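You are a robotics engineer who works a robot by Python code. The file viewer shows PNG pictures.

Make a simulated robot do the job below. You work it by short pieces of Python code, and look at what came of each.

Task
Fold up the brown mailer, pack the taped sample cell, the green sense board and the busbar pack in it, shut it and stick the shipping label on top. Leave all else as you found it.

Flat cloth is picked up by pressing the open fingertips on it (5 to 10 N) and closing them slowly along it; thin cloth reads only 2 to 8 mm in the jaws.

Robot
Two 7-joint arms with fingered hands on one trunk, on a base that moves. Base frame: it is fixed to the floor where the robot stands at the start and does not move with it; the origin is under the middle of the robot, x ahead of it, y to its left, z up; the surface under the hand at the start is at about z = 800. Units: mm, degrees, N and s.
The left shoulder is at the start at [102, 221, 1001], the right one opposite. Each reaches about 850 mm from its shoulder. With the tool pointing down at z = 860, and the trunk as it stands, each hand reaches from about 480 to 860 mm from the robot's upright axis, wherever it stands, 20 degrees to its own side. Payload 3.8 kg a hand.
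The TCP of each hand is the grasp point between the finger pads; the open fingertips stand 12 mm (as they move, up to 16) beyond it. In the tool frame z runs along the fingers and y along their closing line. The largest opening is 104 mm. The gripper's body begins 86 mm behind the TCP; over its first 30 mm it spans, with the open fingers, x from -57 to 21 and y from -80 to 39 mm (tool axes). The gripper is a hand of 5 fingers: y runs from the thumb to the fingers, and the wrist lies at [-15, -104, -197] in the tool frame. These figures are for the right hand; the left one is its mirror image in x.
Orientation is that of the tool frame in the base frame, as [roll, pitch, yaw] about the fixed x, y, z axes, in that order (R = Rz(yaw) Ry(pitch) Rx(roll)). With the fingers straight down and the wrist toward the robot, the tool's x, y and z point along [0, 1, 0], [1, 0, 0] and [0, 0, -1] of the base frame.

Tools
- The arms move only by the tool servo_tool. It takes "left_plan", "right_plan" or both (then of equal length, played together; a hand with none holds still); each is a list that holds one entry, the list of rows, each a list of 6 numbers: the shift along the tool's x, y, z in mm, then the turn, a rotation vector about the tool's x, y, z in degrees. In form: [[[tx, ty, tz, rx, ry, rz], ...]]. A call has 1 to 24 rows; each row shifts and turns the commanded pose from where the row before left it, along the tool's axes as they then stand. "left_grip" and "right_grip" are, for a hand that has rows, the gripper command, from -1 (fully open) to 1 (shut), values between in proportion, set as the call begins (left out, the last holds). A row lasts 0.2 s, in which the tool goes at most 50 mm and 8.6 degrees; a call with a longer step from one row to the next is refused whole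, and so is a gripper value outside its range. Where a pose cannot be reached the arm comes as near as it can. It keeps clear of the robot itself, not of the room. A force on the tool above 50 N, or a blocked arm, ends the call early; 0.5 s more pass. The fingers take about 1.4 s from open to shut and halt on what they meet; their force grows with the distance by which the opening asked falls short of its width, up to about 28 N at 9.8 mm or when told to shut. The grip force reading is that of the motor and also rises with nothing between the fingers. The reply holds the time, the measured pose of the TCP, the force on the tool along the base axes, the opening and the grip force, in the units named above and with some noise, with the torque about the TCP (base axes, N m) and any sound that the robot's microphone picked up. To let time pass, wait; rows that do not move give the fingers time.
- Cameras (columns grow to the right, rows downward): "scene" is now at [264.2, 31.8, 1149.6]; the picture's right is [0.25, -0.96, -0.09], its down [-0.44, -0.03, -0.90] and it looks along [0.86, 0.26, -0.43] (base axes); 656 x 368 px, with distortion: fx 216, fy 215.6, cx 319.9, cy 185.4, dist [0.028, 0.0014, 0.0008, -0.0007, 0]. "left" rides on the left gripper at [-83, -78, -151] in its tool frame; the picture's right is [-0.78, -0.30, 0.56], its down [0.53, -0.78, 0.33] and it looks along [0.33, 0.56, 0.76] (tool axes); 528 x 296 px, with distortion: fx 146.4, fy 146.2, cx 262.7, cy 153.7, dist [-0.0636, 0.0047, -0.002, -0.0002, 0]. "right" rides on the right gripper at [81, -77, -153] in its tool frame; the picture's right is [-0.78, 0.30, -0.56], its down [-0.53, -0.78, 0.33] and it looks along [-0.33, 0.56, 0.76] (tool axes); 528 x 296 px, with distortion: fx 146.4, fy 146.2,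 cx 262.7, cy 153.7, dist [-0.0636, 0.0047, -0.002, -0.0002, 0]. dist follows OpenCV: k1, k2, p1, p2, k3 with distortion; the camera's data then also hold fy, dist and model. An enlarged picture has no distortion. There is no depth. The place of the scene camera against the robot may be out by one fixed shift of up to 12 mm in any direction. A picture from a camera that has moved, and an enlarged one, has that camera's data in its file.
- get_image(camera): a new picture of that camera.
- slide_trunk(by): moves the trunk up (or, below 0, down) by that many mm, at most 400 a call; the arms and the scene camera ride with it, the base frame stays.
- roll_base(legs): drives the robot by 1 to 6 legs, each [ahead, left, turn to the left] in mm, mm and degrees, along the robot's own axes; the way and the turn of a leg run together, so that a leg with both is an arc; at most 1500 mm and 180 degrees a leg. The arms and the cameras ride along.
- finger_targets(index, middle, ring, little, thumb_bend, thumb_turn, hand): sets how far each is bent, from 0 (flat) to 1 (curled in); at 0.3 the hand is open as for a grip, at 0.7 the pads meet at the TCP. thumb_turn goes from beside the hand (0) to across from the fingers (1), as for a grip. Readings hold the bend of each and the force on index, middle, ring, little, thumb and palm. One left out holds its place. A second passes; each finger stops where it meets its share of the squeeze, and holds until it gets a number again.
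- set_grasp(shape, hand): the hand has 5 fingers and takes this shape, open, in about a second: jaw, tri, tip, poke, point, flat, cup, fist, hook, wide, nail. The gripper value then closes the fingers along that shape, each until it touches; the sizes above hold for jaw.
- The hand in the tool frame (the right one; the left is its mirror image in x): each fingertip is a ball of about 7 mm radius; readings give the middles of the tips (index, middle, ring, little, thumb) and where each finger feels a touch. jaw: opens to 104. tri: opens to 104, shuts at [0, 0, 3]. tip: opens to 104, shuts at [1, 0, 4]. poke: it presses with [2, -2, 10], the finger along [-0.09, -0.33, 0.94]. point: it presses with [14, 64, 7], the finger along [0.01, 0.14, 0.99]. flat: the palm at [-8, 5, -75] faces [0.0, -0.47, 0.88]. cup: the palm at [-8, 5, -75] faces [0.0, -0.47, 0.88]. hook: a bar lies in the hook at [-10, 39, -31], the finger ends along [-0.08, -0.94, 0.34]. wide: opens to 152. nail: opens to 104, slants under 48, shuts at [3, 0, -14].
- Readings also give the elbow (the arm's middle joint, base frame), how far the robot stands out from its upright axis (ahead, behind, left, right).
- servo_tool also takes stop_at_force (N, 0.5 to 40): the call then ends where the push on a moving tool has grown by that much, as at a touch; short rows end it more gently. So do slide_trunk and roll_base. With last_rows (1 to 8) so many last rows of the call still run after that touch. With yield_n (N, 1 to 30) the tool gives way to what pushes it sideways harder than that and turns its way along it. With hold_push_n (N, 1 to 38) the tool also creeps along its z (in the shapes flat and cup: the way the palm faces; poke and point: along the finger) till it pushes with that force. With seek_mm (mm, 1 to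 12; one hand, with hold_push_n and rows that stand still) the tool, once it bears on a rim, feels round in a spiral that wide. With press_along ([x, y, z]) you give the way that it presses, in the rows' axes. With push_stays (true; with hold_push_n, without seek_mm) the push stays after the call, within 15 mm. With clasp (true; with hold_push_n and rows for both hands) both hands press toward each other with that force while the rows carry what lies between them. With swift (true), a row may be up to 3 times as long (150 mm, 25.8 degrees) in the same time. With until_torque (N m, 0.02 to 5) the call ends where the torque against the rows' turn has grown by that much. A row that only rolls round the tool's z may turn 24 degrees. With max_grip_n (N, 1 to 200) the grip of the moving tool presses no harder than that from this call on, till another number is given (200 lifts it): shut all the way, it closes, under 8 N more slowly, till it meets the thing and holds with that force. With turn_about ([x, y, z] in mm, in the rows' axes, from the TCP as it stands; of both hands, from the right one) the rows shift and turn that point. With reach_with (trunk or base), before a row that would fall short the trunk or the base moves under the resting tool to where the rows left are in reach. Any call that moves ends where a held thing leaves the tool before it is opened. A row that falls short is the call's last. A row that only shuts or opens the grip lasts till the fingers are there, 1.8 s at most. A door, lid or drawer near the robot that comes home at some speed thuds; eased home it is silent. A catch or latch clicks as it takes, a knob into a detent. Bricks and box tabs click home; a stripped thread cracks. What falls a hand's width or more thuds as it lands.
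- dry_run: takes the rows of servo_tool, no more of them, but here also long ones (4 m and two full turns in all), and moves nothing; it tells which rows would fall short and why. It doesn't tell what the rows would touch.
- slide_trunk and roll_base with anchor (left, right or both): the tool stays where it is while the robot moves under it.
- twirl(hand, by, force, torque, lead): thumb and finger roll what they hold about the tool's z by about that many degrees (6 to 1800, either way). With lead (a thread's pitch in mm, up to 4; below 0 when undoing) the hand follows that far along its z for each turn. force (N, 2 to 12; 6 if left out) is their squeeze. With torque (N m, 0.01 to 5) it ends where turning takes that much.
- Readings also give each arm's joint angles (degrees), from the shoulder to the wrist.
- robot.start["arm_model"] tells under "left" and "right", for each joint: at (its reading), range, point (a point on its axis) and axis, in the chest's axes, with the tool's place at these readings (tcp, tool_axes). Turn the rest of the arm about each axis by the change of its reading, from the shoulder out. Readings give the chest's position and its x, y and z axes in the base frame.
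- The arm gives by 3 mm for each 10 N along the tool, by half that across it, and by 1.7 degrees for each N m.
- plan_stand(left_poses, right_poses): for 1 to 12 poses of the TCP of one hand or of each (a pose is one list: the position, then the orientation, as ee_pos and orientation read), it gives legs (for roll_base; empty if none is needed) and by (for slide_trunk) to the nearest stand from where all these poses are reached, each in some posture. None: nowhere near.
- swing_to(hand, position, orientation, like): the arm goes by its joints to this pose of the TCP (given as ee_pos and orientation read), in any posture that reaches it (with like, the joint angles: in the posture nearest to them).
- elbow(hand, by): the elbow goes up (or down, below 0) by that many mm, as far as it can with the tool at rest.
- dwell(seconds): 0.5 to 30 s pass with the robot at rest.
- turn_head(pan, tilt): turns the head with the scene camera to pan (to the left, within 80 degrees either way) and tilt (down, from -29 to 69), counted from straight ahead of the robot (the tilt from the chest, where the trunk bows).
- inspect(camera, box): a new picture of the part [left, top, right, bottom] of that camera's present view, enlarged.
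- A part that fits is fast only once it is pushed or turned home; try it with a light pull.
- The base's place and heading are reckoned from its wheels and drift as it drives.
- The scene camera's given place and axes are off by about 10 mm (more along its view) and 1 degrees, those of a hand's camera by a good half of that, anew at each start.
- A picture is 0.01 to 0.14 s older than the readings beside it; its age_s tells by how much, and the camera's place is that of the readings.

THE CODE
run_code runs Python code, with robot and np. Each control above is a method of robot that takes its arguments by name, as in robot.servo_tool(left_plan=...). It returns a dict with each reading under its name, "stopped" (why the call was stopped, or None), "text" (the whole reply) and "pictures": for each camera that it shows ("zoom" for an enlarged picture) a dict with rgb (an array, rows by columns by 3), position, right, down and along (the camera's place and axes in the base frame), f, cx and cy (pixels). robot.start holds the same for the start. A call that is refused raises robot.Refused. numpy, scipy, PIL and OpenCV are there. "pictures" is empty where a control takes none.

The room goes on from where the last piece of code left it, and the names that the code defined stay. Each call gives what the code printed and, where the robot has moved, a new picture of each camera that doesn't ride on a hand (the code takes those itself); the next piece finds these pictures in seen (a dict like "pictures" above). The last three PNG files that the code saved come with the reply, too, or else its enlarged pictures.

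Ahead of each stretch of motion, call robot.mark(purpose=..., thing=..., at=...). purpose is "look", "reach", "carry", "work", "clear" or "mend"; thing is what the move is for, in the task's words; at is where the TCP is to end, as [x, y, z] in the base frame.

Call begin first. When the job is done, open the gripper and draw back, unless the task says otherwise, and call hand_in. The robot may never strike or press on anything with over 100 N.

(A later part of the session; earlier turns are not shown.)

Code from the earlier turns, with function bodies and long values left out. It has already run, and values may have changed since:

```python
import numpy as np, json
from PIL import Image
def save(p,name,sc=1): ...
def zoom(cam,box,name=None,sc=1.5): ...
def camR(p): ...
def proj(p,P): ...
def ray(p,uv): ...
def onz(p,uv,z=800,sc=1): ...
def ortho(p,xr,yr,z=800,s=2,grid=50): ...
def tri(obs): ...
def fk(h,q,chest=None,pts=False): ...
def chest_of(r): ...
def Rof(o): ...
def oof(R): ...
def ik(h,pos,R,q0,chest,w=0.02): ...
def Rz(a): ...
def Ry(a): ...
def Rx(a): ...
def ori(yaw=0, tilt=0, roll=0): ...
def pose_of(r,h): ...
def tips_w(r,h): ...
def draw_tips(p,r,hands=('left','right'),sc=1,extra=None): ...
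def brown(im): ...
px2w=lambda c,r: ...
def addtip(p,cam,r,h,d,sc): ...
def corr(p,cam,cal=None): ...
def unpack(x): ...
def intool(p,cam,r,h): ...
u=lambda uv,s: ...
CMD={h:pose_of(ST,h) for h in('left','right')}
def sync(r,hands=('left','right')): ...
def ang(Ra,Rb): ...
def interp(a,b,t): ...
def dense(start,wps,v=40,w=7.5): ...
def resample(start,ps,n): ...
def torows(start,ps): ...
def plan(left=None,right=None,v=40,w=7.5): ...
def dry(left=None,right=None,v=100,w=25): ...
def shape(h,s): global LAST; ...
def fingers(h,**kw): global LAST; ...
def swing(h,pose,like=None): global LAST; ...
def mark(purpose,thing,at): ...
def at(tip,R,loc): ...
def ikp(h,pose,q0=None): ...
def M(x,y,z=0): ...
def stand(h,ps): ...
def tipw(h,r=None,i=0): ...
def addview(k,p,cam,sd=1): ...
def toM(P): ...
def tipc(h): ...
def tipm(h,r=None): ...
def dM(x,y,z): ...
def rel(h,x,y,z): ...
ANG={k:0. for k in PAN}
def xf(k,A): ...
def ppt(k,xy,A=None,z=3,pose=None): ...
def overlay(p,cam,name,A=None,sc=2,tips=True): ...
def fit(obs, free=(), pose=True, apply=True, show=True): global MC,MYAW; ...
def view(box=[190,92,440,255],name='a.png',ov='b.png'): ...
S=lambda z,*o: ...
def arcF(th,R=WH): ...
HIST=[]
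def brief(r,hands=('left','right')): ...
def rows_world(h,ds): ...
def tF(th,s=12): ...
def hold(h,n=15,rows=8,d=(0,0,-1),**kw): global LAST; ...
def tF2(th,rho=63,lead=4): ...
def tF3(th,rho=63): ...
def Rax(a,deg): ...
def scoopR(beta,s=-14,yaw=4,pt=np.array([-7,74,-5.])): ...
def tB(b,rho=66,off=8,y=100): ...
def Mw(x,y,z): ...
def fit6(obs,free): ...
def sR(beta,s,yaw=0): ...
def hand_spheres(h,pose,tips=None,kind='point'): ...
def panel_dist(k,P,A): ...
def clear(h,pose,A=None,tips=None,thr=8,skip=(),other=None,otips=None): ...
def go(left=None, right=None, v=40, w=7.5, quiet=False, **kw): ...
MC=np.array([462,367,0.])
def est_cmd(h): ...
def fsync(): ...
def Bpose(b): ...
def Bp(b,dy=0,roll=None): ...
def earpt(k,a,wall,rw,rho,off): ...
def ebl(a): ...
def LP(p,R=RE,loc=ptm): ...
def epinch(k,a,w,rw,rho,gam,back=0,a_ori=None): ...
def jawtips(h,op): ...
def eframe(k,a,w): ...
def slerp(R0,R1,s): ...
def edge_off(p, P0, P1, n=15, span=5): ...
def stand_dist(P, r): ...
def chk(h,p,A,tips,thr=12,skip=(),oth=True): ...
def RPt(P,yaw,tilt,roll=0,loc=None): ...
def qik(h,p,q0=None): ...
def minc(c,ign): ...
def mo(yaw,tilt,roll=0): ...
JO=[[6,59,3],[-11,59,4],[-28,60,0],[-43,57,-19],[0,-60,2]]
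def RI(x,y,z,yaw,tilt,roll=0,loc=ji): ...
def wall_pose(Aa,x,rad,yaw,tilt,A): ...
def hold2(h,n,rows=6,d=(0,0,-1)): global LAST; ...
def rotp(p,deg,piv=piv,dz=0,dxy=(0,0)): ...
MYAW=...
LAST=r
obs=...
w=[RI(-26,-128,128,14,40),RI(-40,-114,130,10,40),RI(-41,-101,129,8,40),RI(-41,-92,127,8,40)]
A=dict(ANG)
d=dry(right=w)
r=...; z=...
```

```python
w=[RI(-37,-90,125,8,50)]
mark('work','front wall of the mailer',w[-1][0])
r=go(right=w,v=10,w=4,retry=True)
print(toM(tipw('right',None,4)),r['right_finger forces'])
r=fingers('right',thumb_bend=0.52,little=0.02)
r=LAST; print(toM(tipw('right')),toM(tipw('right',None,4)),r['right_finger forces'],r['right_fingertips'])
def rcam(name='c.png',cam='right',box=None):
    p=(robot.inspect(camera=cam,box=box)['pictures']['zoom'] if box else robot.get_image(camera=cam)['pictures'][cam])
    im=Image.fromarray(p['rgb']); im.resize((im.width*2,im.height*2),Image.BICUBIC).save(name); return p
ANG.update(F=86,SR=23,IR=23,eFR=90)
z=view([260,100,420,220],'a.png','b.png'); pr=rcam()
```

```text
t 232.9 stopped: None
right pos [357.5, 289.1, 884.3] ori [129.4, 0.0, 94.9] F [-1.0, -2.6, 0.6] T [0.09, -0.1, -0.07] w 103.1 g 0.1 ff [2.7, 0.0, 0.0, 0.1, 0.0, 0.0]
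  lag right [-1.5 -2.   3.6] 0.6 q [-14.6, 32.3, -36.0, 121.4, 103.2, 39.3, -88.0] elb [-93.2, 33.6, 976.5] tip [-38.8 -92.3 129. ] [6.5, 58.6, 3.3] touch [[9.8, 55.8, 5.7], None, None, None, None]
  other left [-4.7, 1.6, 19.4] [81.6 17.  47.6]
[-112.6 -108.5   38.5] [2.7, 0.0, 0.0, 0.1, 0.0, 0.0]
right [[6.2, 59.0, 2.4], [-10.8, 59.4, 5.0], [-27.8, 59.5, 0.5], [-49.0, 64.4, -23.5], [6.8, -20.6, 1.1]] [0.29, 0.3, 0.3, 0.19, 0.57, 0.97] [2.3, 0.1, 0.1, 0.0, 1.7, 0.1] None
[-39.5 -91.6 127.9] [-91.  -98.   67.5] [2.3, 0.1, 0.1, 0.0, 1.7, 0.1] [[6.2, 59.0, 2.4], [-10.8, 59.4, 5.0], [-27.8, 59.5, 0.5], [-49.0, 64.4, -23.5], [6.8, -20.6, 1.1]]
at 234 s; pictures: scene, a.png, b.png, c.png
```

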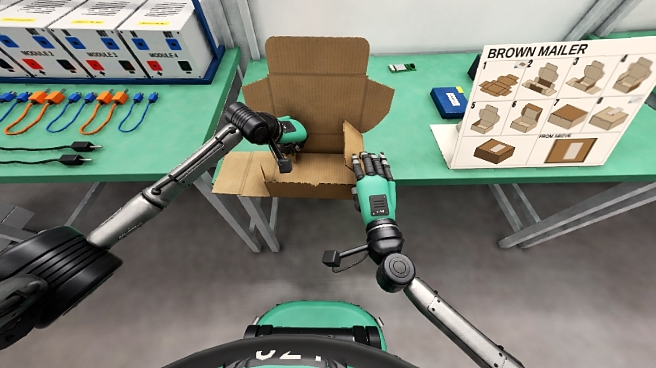

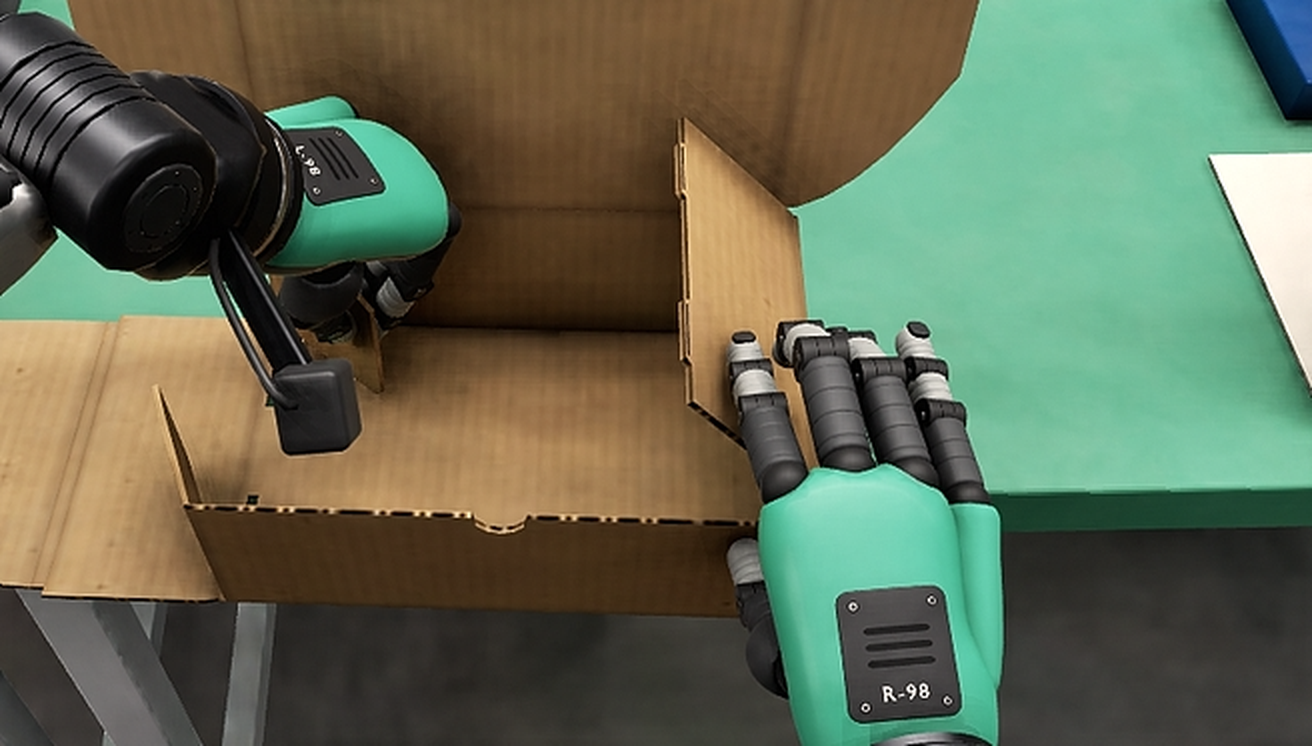

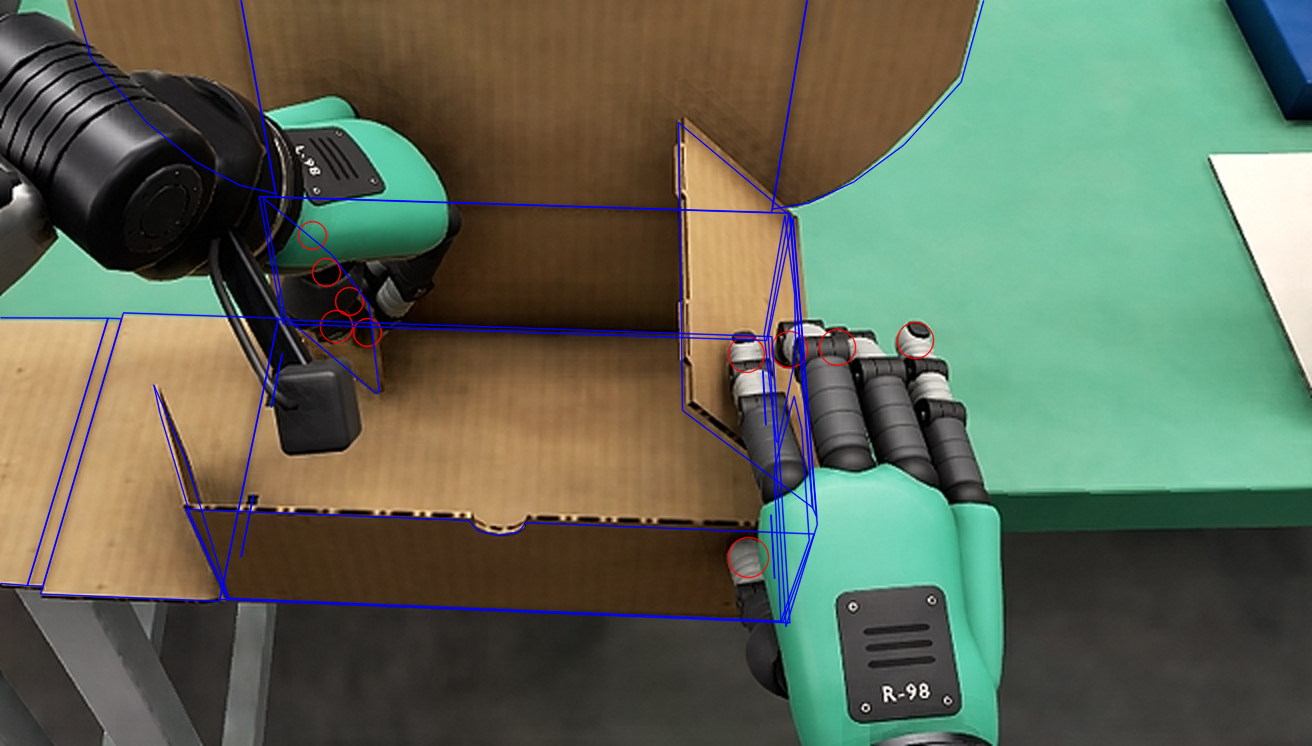

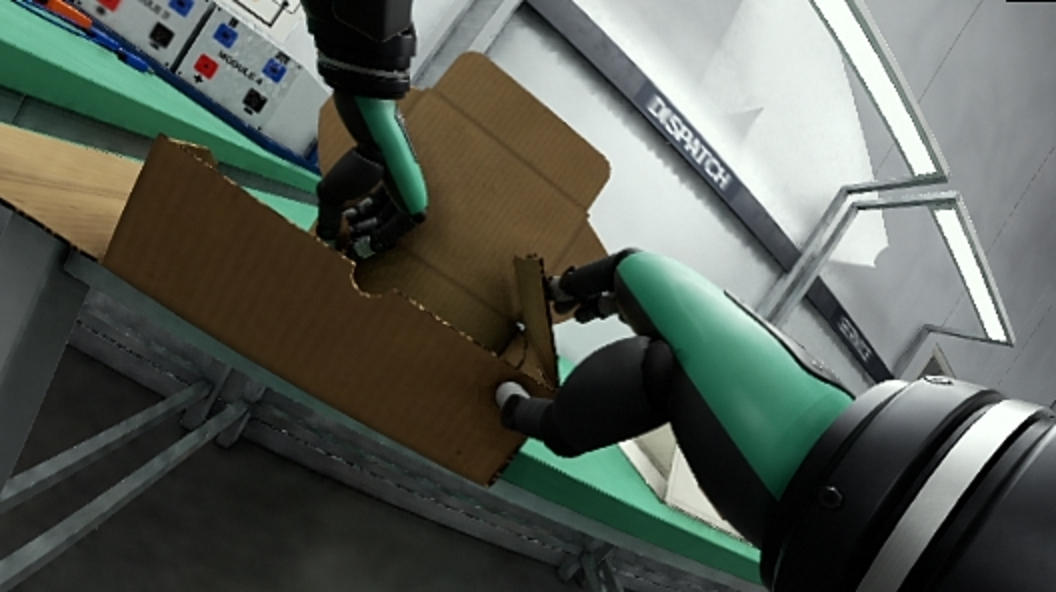

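```python
TIPS=np.array(LAST['right_fingertips'],float); th=TIPS[4]; ix=TIPS[0]
def roof(phi,Aa=90,sy=-1):
    a=np.radians(Aa); t=np.radians(phi/2); f=np.radians(phi)
    dirv=lambda ang: np.array([sy*np.cos(ang),np.sin(ang)])
    B=np.array([sy*124.5,3.])+79.5*dirv(a); C=B+7*dirv(a+t); e=dirv(a+f); n=dirv(a+f-np.pi/2)
    return C,e,n
def two_pt(Pt,Pi,lt,li):
    # pose with thumb tip at Pt and index toward Pi (M frame), no roll
    v=np.array(Pi,float)-Pt; yaw=np.degrees(np.arctan2(v[1],v[0])); t=np.degrees(np.arcsin(v[2]/np.linalg.norm(v)))
    return at(M(*Pt),mo(yaw,t),lt),yaw,t
w=[]
for phi,ty,tz in ((60,-101,66),(75,-107,64),(90,-113,62)):
    C,e,n=roof(phi); P=C+52*e+8*n
    Pt=np.array([-91.5,ty,tz-2.]); dx=np.sqrt(80**2-(P[0]+2-ty)**2-(P[1]-2-Pt[2])**2)
    p,yaw,t=two_pt(Pt,[Pt[0]+dx,P[0]+2,P[1]-2],th,ix); w.append(p)
    print(phi,round(yaw),round(t),[toM(p[0]+p[1]@q) for q in TIPS])
print(qik('right',w[-1]))
d=dry(right=w)
if 'every row' in d['text']:
    mark('work','right inner wall of the mailer',w[-1][0])
    r=go(right=w,v=9,w=4,retry=True)
    print([toM(q) for q in tips_w(r,'right')],r['right_finger forces'])
    ANG.update(F=88,SR=45,IR=45)
    z=view([260,100,420,220],'a.png','b.png'); pr=rcam()
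```

```text
60 24 44 [array([-37.9, -78.3, 118.3]), array([-29.2, -93. , 116.7]), array([ -25.2, -109.8,  120. ]), array([ -28.7, -134.5,  140.7]), array([ -91.5, -101. ,   64. ])]
75 34 34 [array([-36.1, -70.4, 105.9]), array([-25.1, -83.4, 104. ]), array([-17.7, -98.9, 107.8]), array([ -13.7, -121.8,  130.4]), array([ -91.5, -107. ,   62. ])]
90 41 25 [array([-35.9, -65.9,  92.1]), array([-23.7, -77.8,  89.9]), array([-14. , -91.9,  94. ]), array([  -4.4, -111.6,  117.9]), array([ -91.5, -113. ,   60. ])]
(array([  65.4,   67.3, -102. ,  122.9,  163. ,   23.3,  -93.7]), [0.0, 0.0])
every row is in reach
right fingertips at the last pose, as now bent (base frame): [[402.0, 323.0, 891.0], [413.0, 310.0, 890.0], [422.0, 295.0, 894.0], [431.0, 275.0, 918.0], [343.0, 279.0, 860.0]]
t 235.2 stopped: stopped in row 4 (right hand): the held thing left the tool; the commanded pose is now the measured one
right pos [357.9, 288.5, 883.2] ori [132.3, 0.0, 101.6] F [0.4, -2.1, 0.7] T [0.1, -0.05, -0.07] w 75.9 g 1.1 ff [1.9, 0.1, 0.0, 0.0, 0.0, 0.0]
  lag right [0. 0. 0.] 0.0 q [-14.1, 37.2, -33.9, 123.2, 112.2, 32.9, -91.7] elb [-88.2, 9.7, 987.6] tip [-37.9 -87.9 125.8] [7.5, 58.0, 2.8] touch [[10.5, 54.7, 6.7], None, None, None, None]
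  other left [-5.8, 1.7, 19.4] [81.8 17.2 47.8]
t 237.9 stopped: None
right pos [361.2, 286.9, 869.1] ori [155.2, 0.2, 127.5] F [-0.7, 1.0, 1.5] T [0.05, -0.12, 0.09] w 76.3 g 1.3 ff [1.0, 1.1, 0.0, 0.0, 0.0, 0.0]
  lag right [-0.3  0.7  0.5] 0.5 q [62.0, 67.4, -98.5, 123.4, 164.1, 24.0, -95.9] elb [80.9, -85.9, 1149.2] tip [-35.8 -65.5  92.1] [8.3, 59.4, 3.1] touch [[9.1, 55.8, 8.3], [-11.5, 58.4, 9.8], None, None, None]
  other left [-4.6, 2.1, 19.4] [81.9 17.2 47.8]
[array([-37. , -63.4,  92.2]), array([-23.3, -77.7,  91.8]), array([-14.4, -91.6,  94.7]), array([  -4.5, -111.6,  121.6]), array([ -98.8, -121.2,   53.1])] [1.0, 1.1, 0.0, 0.0, 0.0, 0.0]
at 238 s; pictures: scene, a.png, b.png, c.png
```

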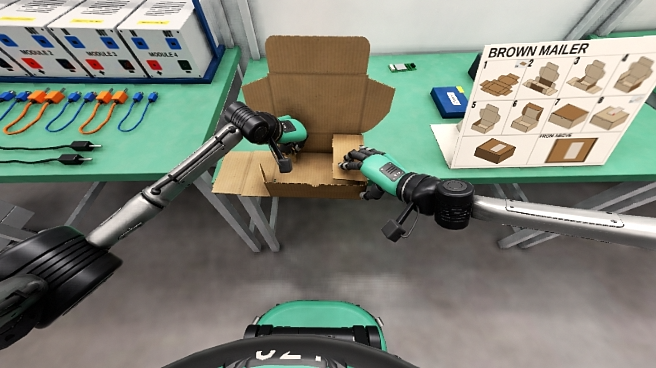

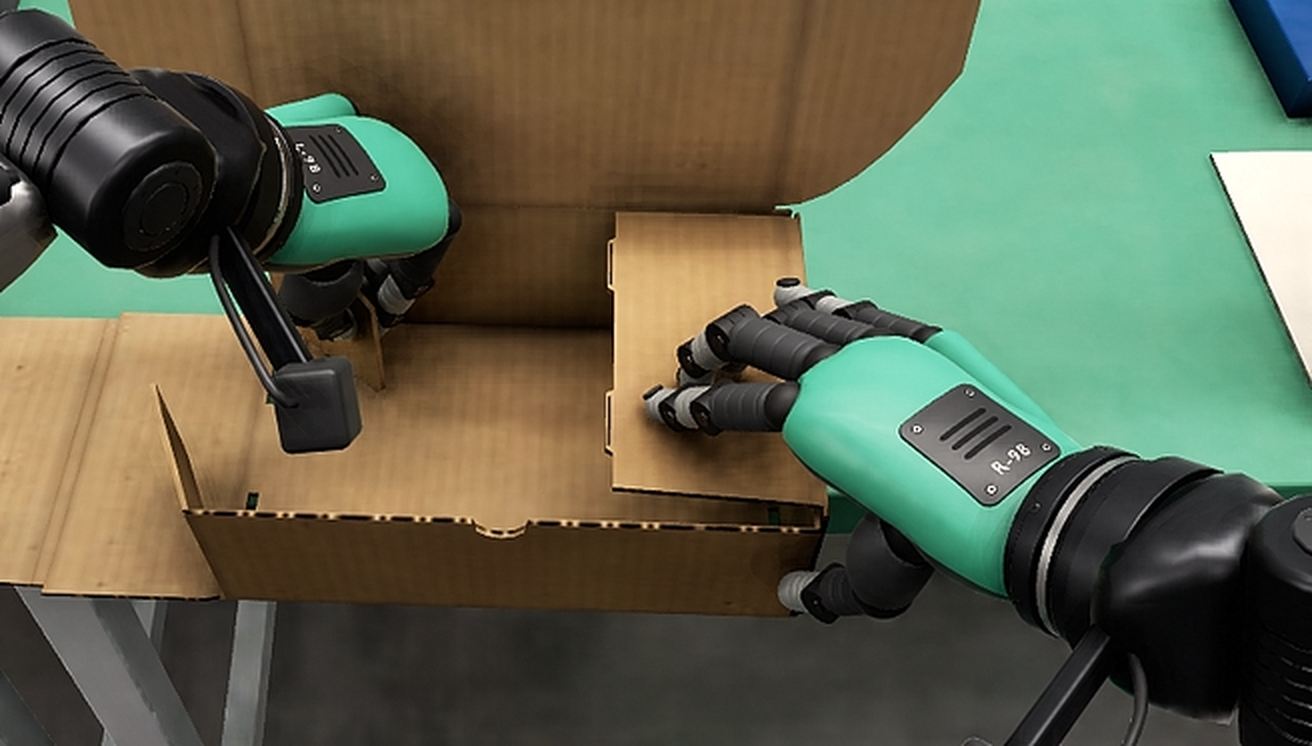

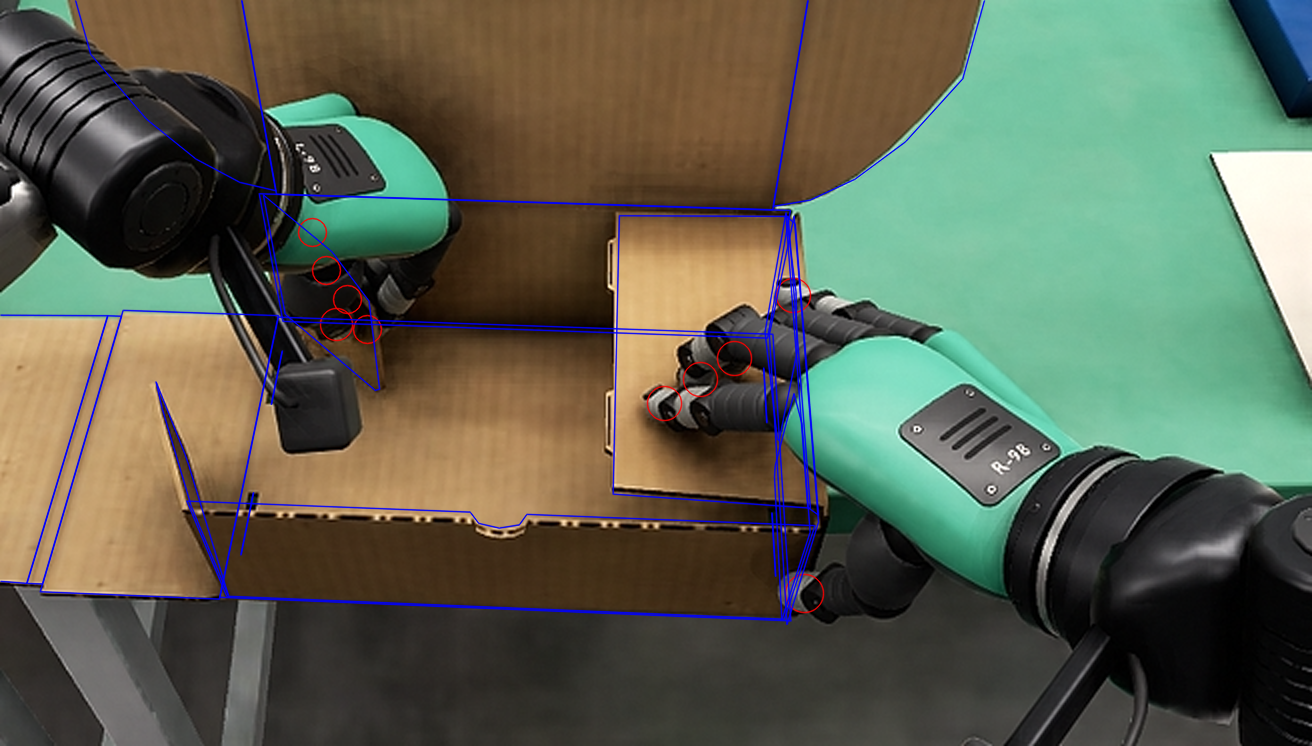

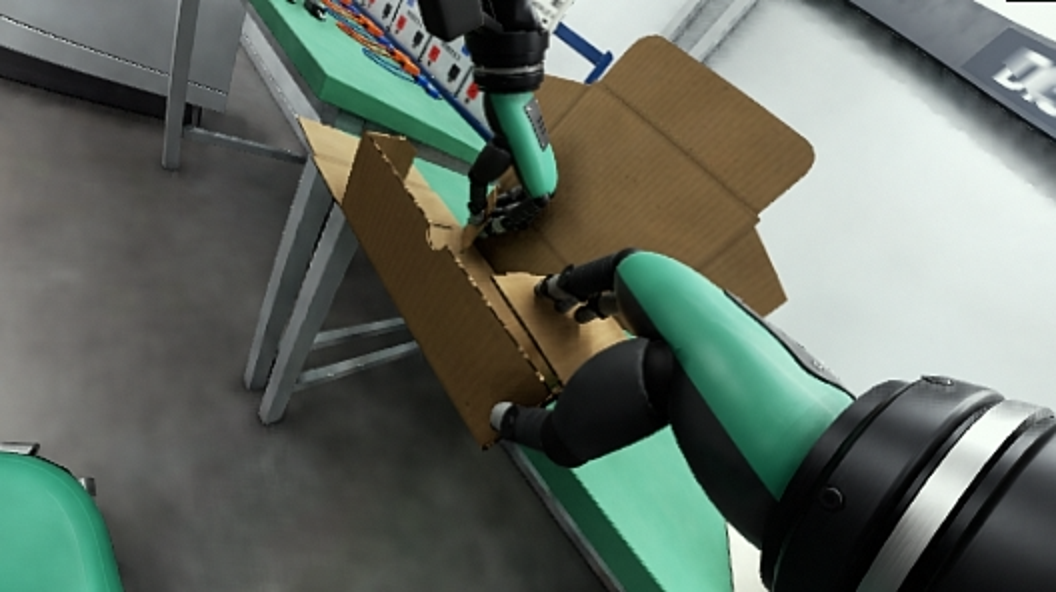

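```python
p1=rcam('a.png','right',[215,160,315,230]); p2=rcam('b.png','left',[200,0,400,112]); z=view([330,160,380,205],'c.png',None)
print(LAST['right_bend'],LAST['right_fingertips'])
```

```text
[0.3, 0.3, 0.3, 0.16, 0.57, 0.97] [[8.3, 59.4, 3.1], [-11.4, 60.3, 4.0], [-27.8, 59.5, 0.5], [-49.5, 65.8, -26.1], [4.4, -33.7, 3.1]]
at 238 s; pictures: a.png, b.png, c.png
```

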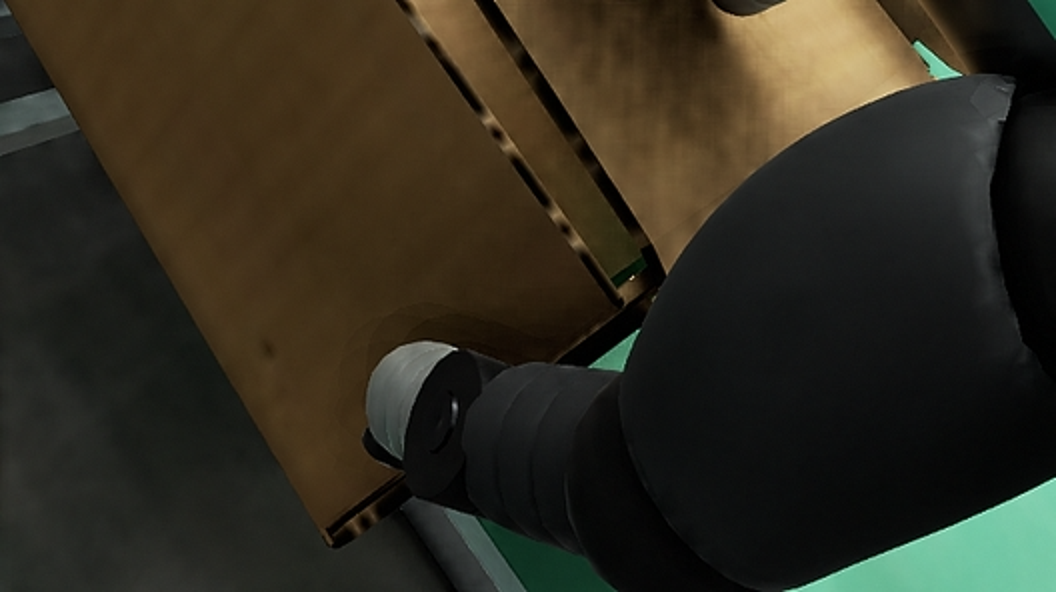

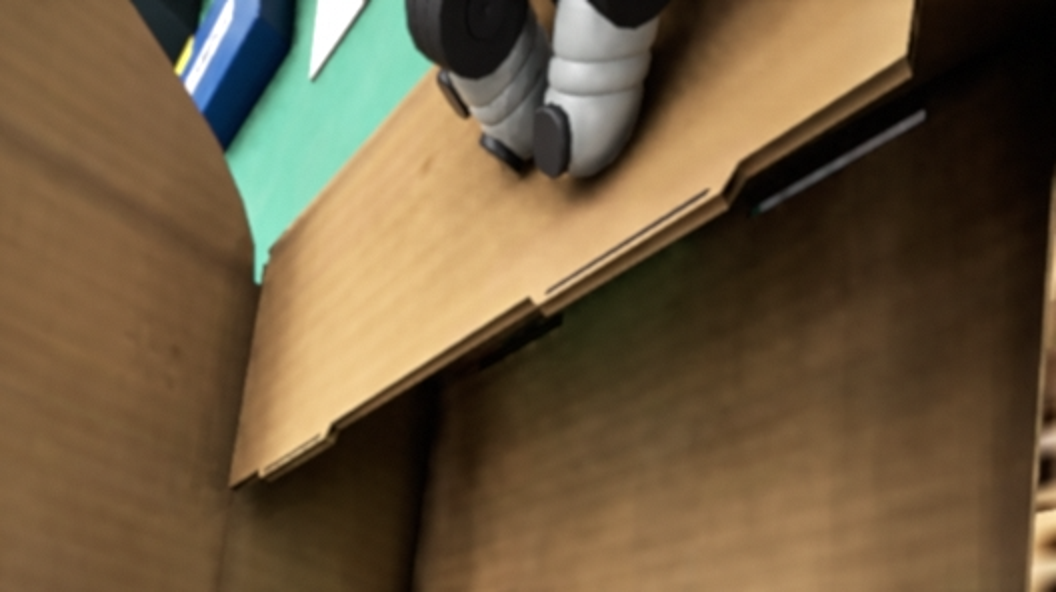

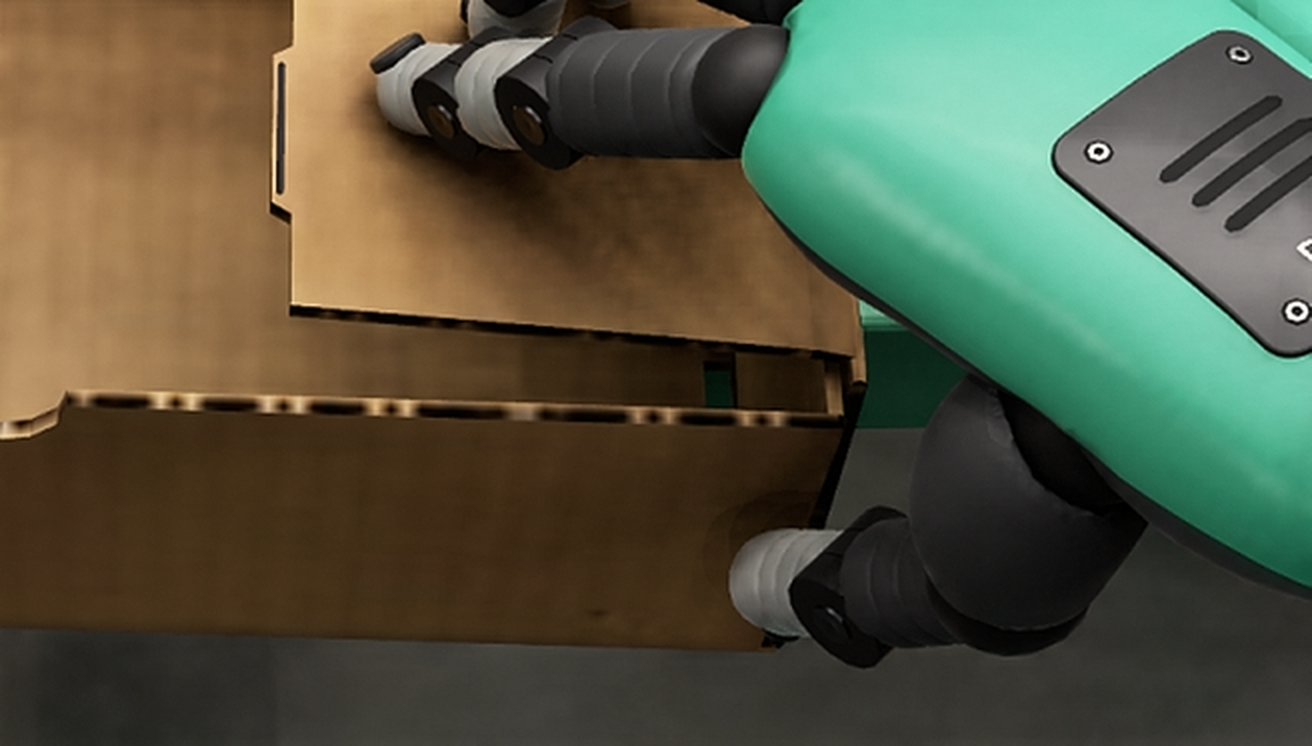

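```python
TIPS=np.array(LAST['right_fingertips'],float); TIPS[0]=[6.5,59,3]
def roof_pose(phi,yaw,tilt,dmid,xmid,T=None,off=8.0,h='right'):
    T=TIPS if T is None else T
    sy=-1 if h=='right' else 1
    C,e,n=roof(phi,sy=sy); P=C+dmid*e+off*n
    p=at(M(xmid,P[0],P[1]),mo(yaw,tilt),T[1])
    ds=[]
    for q in T[:4]:
        m=toM(p[0]+p[1]@q)[1:]-C
        if -3<m@e<78: ds.append(m@n)
    sh=off-min(ds)
    return (p[0]+dM(0,n[0]*sh,n[1]*sh),p[1])
w=[]
for phi,yaw,tilt,dm,xm in ((102,50,20,39,-22),(108,60,17,39,-21),(114,72,15,44,-20),(118,82,15,50,-19),(121,90,15,55,-18)):
    p=roof_pose(phi,yaw,tilt,dm,xm); w.append(p); A=dict(ANG);A.update(SR=phi/2,IR=phi/2,F=86)
    print(phi,[toM(p[0]+p[1]@q) for q in TIPS[[0,1,2,4]]],{k:v for k,v in chk('right',p,A,TIPS.tolist(),thr=10).items() if k[:2]!='IR'})
    print('   ',qik('right',p))
print(dry(right=w)['text'][:600])
```

```text
102 [array([-36.7, -68.9,  87.1]), array([-22. , -79.2,  86.6]), array([-10.7, -91.3,  89.6]), array([ -91.1, -137. ,   55.3])] {'F:thtip': 6, 'eFR:thtip': 6, 'AR:thtip': 5}
    (array([  93.7,   63.2, -128.4,  118.7,  163. ,   11.8,  -86.1]), [0.0, 0.0])
108 [array([-37.3, -71.6,  82.8]), array([-21. , -79.3,  82.2]), array([ -7.7, -89. ,  85.3]), array([ -79.8, -149.4,   55.6])] {}
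    (array([ 100.2,   59.8, -133.3,  112.1,  163. ,   -2.1,  -87. ]), [0.0, 0.0])
114 [array([-37.5, -71.1,  76.4]), array([-20. , -75.2,  75.7]), array([ -4.9, -81.8,  78.9]), array([ -63.2, -156.9,   52.3])] {}
    (array([  93. ,   58. , -122.9,  102.4,  148.5,  -19.3,  -80.1]), [0.0, 0.0])
118 [array([-36.9, -69.6,  70.3]), array([-19. , -70.6,  69.7]), array([ -3. , -74.5,  72.9]), array([ -47.3, -158.5,   46.2])] {}
    (array([  85.6,   54.6, -113.4,   92.7,  147.9,  -33. ,  -87. ]), [0.0, 0.0])
121 [array([-35.9, -68.5,  65.3]), array([-18. , -67. ,  64.7]), array([ -1.6, -68.7,  67.9]), array([ -33.8, -158. ,   41.2])] {}
    (array([  83.1,   49.8, -110.3,   84. ,  149.4,  -43. ,  -93.4]), [0.0, 0.0])
every row is in reach
right fingertips at the last pose, as now bent (base frame): [[401.0, 322.0, 862.0], [420.0, 323.0, 862.0], [437.0, 320.0, 865.0], [459.0, 319.0, 892.0], [400.0, 233.0, 839.0]]
every row is in reach
right fingertips at the last pose, as now bent (base frame): [[401.0, 322.0, 862.0], [420.0, 323.0, 862.0], [437.0, 320.0, 865.0], [459.0, 319.0, 892.0], [400.0, 233.0, 839.0]]
at 238 s; pictures: scene
```

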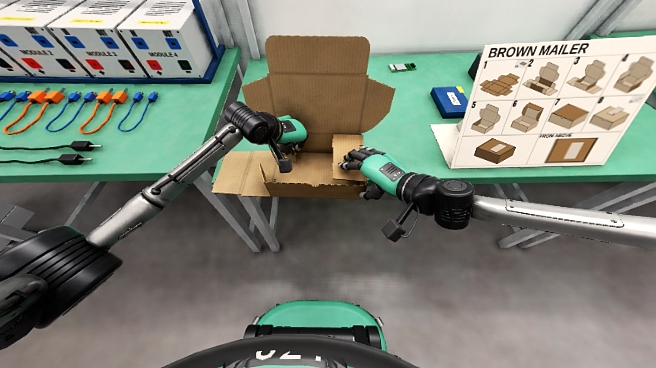

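```python
w=[roof_pose(phi,yaw,tilt,dm,xm) for phi,yaw,tilt,dm,xm in ((102,50,20,39,-22),(108,60,17,39,-21),(114,72,15,42,-20),(118,82,15,45,-19),(122,90,15,48,-18))]
mark('work','right inner wall of the mailer',w[-1][0])
r=go(right=w,v=10,w=4.5,retry=True)
print([toM(q) for q in tips_w(r,'right')],r['right_finger forces'],r['right_fingertips'])
ANG.update(F=86,SR=61,IR=61)
z=view([280,110,420,220],'a.png','b.png'); pr=rcam()
```

```text
t 241.0 stopped: None
right pos [404.0, 257.2, 855.4] ori [165.1, 0.4, 176.7] F [-1.0, 0.3, 3.4] T [0.16, -0.03, 0.07] w 76.9 g 1.2 ff [0.8, 2.1, 0.0, 0.0, 0.0, 0.1]
  lag right [-0.  -0.5  0.7] 0.6 q [80.7, 51.9, -106.1, 85.1, 145.4, -44.0, -91.2] elb [159.8, -39.1, 1172.1] tip [-35.  -75.3  68.6] [8.3, 59.4, 3.1] touch [[8.4, 55.9, 7.7], [-11.1, 57.1, 9.2], None, None, None]
  other left [-5.0, 0.4, 19.4] [82.  17.2 47.8]
[array([-37.3, -74.9,  68.6]), array([-17.6, -73.9,  68.1]), array([ -1.2, -75.7,  71.4]), array([ 23.6, -70.1, 110.2]), array([ -34. , -164.9,   44.7])] [0.8, 2.1, 0.0, 0.0, 0.0, 0.1] [[8.3, 59.4, 3.1], [-11.4, 60.3, 4.0], [-27.8, 59.5, 0.5], [-52.9, 75.0, -35.3], [4.4, -33.7, 3.1]]
at 241 s; pictures: scene, a.png, b.png, c.png
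```

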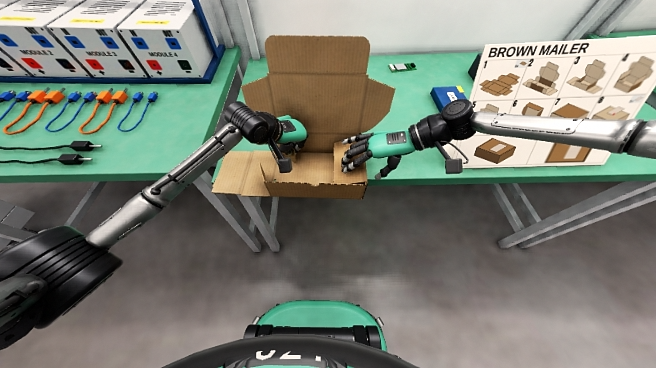

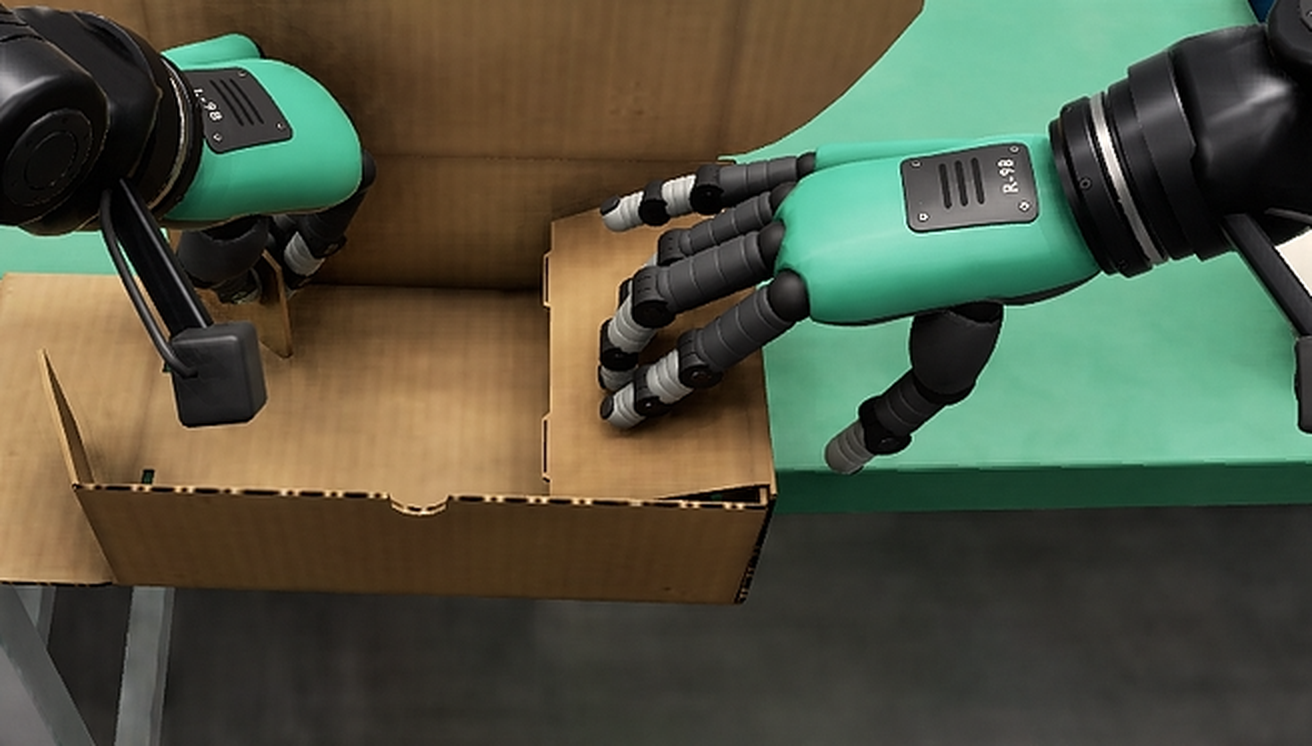

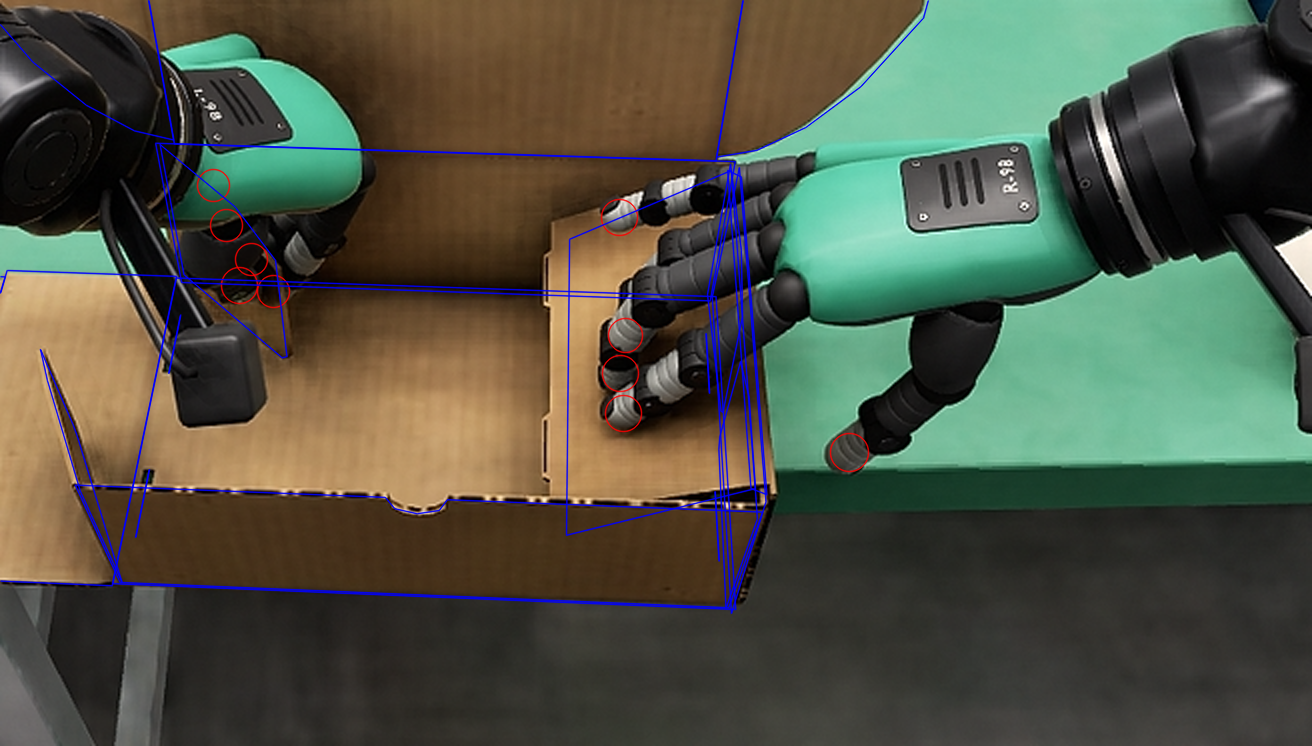

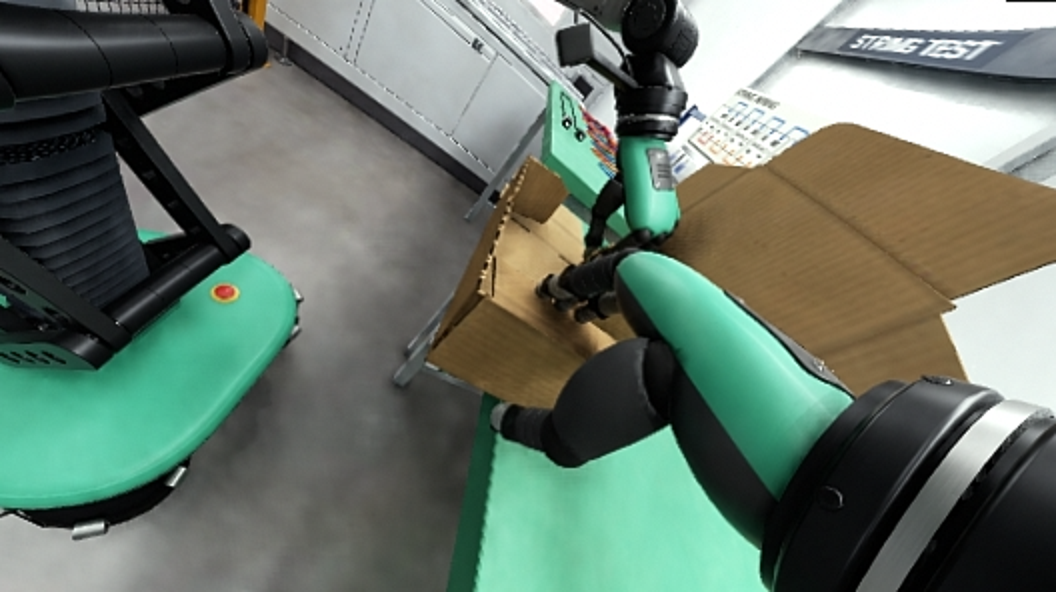

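```python
TC=lambda x,y,z,yaw,tilt,roll=0: (M(x,y,z),mo(yaw,tilt,roll))
print(toM(CMD['right'][0]))
w=[TC(-29,-118,52,90,12),TC(-29,-111,42,90,8)]
mark('work','right inner wall of the mailer',M(-29,-121,30))
r=go(right=w,v=11,w=4,retry=True,right_grip=0.0)
print([toM(q) for q in tips_w(r,'right')],r['right_finger forces'])
z=view([280,110,420,220],'a.png',None)
w=[TC(-29,-117,35,90,4),TC(-29,-121,31,90,0)]
r=go(right=w+[w[-1]],v=5,w=3,retry=True,right_grip=1.0,max_grip_n=14)
print([toM(q) for q in tips_w(r,'right')],r['right_finger forces'],r['text'])
ANG.update(SR=90,IR=90)
z=view([280,110,420,220],'b.png',None); pr=rcam('c.png','left',[200,0,400,112])
```

```text
[ -29.4 -132.6   55.7]
t 242.3 stopped: None
right pos [405.9, 275.0, 842.7] ori [172.2, 0.5, 176.7] F [-0.8, -7.6, 5.3] T [0.05, -0.01, 0.02] w 65.5 g 8.7 ff [2.1, 0.2, 0.2, 0.0, 8.1, 0.0]
  lag right [ 0.4 -4.3  1.7] 0.7 q [85.1, 46.9, -111.6, 86.1, 137.2, -39.6, -80.6] elb [177.8, -22.0, 1181.4] tip [-34.  -56.3  48.7] [5.7, 53.6, 3.6] touch [[5.9, 50.9, 7.9], None, None, None, [0.4, -12.5, 2.7]]
  other left [-5.3, 3.6, 20.3] [81.8 17.1 47.7]
[array([-33.7, -61.6,  47.4]), array([-16.9, -59.3,  47. ]), array([  0.2, -64.2,  51.4]), array([ 14.6, -66.5,  67. ]), array([ -28.2, -132.5,   38.5])] [2.1, 0.2, 0.2, 0.0, 8.1, 0.0]
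t 244.2 stopped: None
right pos [403.8, 264.7, 830.8] ori [-179.7, 0.2, 176.7] F [-0.9, -5.5, 6.1] T [0.07, 0.03, 0.01] w 58.3 g 14.3 ff [2.1, 0.0, 0.0, 0.1, 6.7, 0.0]
  lag right [-1.2 -4.6  0.8] 0.6 q [90.0, 43.7, -117.7, 86.6, 129.7, -38.5, -71.0] elb [189.9, -9.2, 1194.2] tip [-35.5 -66.6  28.5] [6.5, 47.2, 5.9] touch [[6.0, 41.6, 9.1], None, None, None, [1.3, -2.6, 0.4]]
  other left [-4.7, 3.5, 20.0] [83.4 17.8 47. ]
[array([-36.1, -78.4,  25.6]), array([-19.1, -77.6,  28.2]), array([ -1.6, -76. ,  31.2]), array([ 12.7, -76.5,  46.7]), array([ -30.3, -133.3,   31.4])] [2.1, 0.0, 0.0, 0.1, 6.7, 0.0] clock: 244.2
left_ee_pos: [487.9, 462.2, 846.2]
left_orientation: [179.8, -19.0, 38.0]
left_contact_force: [-4.7, 3.5, 20.0]
left_still pressing with: 20
left_torque: [0.06, -0.5, -0.12]
left_width: 0.0
left_gripper_force: 28.1
left_shape: jaw
left_bend: [0.7, 0.71, 0.72, 0.72, 0.68, 1.0]
left_finger forces: [17.7, 8.0, 8.5, 2.2, 29.0, 0.1]
left_fingertips: [[-6.1, 3.1, 4.7], [10.7, 3.2, 2.8], [27.4, 1.4, -1.9], [41.0, 3.1, -12.8], [2.9, -8.4, 2.5]]
left_touch: [[-6.3, 1.3, 3.9], [10.9, -0.6, 1.7], [36.4, 35.3, -31.5], [55.4, 23.0, -42.3], [1.2, -3.3, 1.5]]
left_joint angles: [35.7, 25.1, -44.3, 93.1, 29.6, -59.7, -14.5]
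left_elbow: [130.7, 718.3, 1004.1]
right_ee_pos: [403.8, 264.7, 830.8]
right_orientation: [-179.7, 0.2, 176.7]
right_contact_force: [-0.9, -5.5, 6.1]
right_torque: [0.07, 0.03, 0.01]
right_width: 58.3
right_gripper_force: 14.3
right_shape: jaw
right_bend: [0.37, 0.38, 0.37, 0.38, 0.66, 1.0]
right_finger forces: [2.1, 0.0, 0.0, 0.1, 6.7, 0.0]
right_fingertips: [[6.5, 47.2, 5.9], [-10.5, 48.1, 3.4], [-28.0, 49.9, 0.4], [-42.3, 49.4, -15.0], [0.3, -7.7, 0.4]]
right_touch: [[6.0, 41.6, 9.1], -, -, -, [1.3, -2.6, 0.4]]
right_joint angles: [90.0, 43.7, -117.7, 86.6, 129.7, -38.5, -71.0]
right_elbow: [189.9, -9.2, 1194.2]
right joints allow a turn about the tool's z of: [30.0, -130.0]
trunk travel left (down, up): [-300.0, 157.0]
robot x, y, heading: [-61.6, 394.1, -0.4]
stands out: [598.0, 366.0, 404.0, 482.0]
chest position: [-76.1, 393.3, 1227.4]
chest axes: [[0.9979, -0.0073, -0.0641], [0.0073, 1.0, 0.0004], [0.0641, -0.0009, 0.9979]]
head pan, tilt: [0.1, 52.0]
at 244 s; pictures: scene, a.png, b.png, c.png
```

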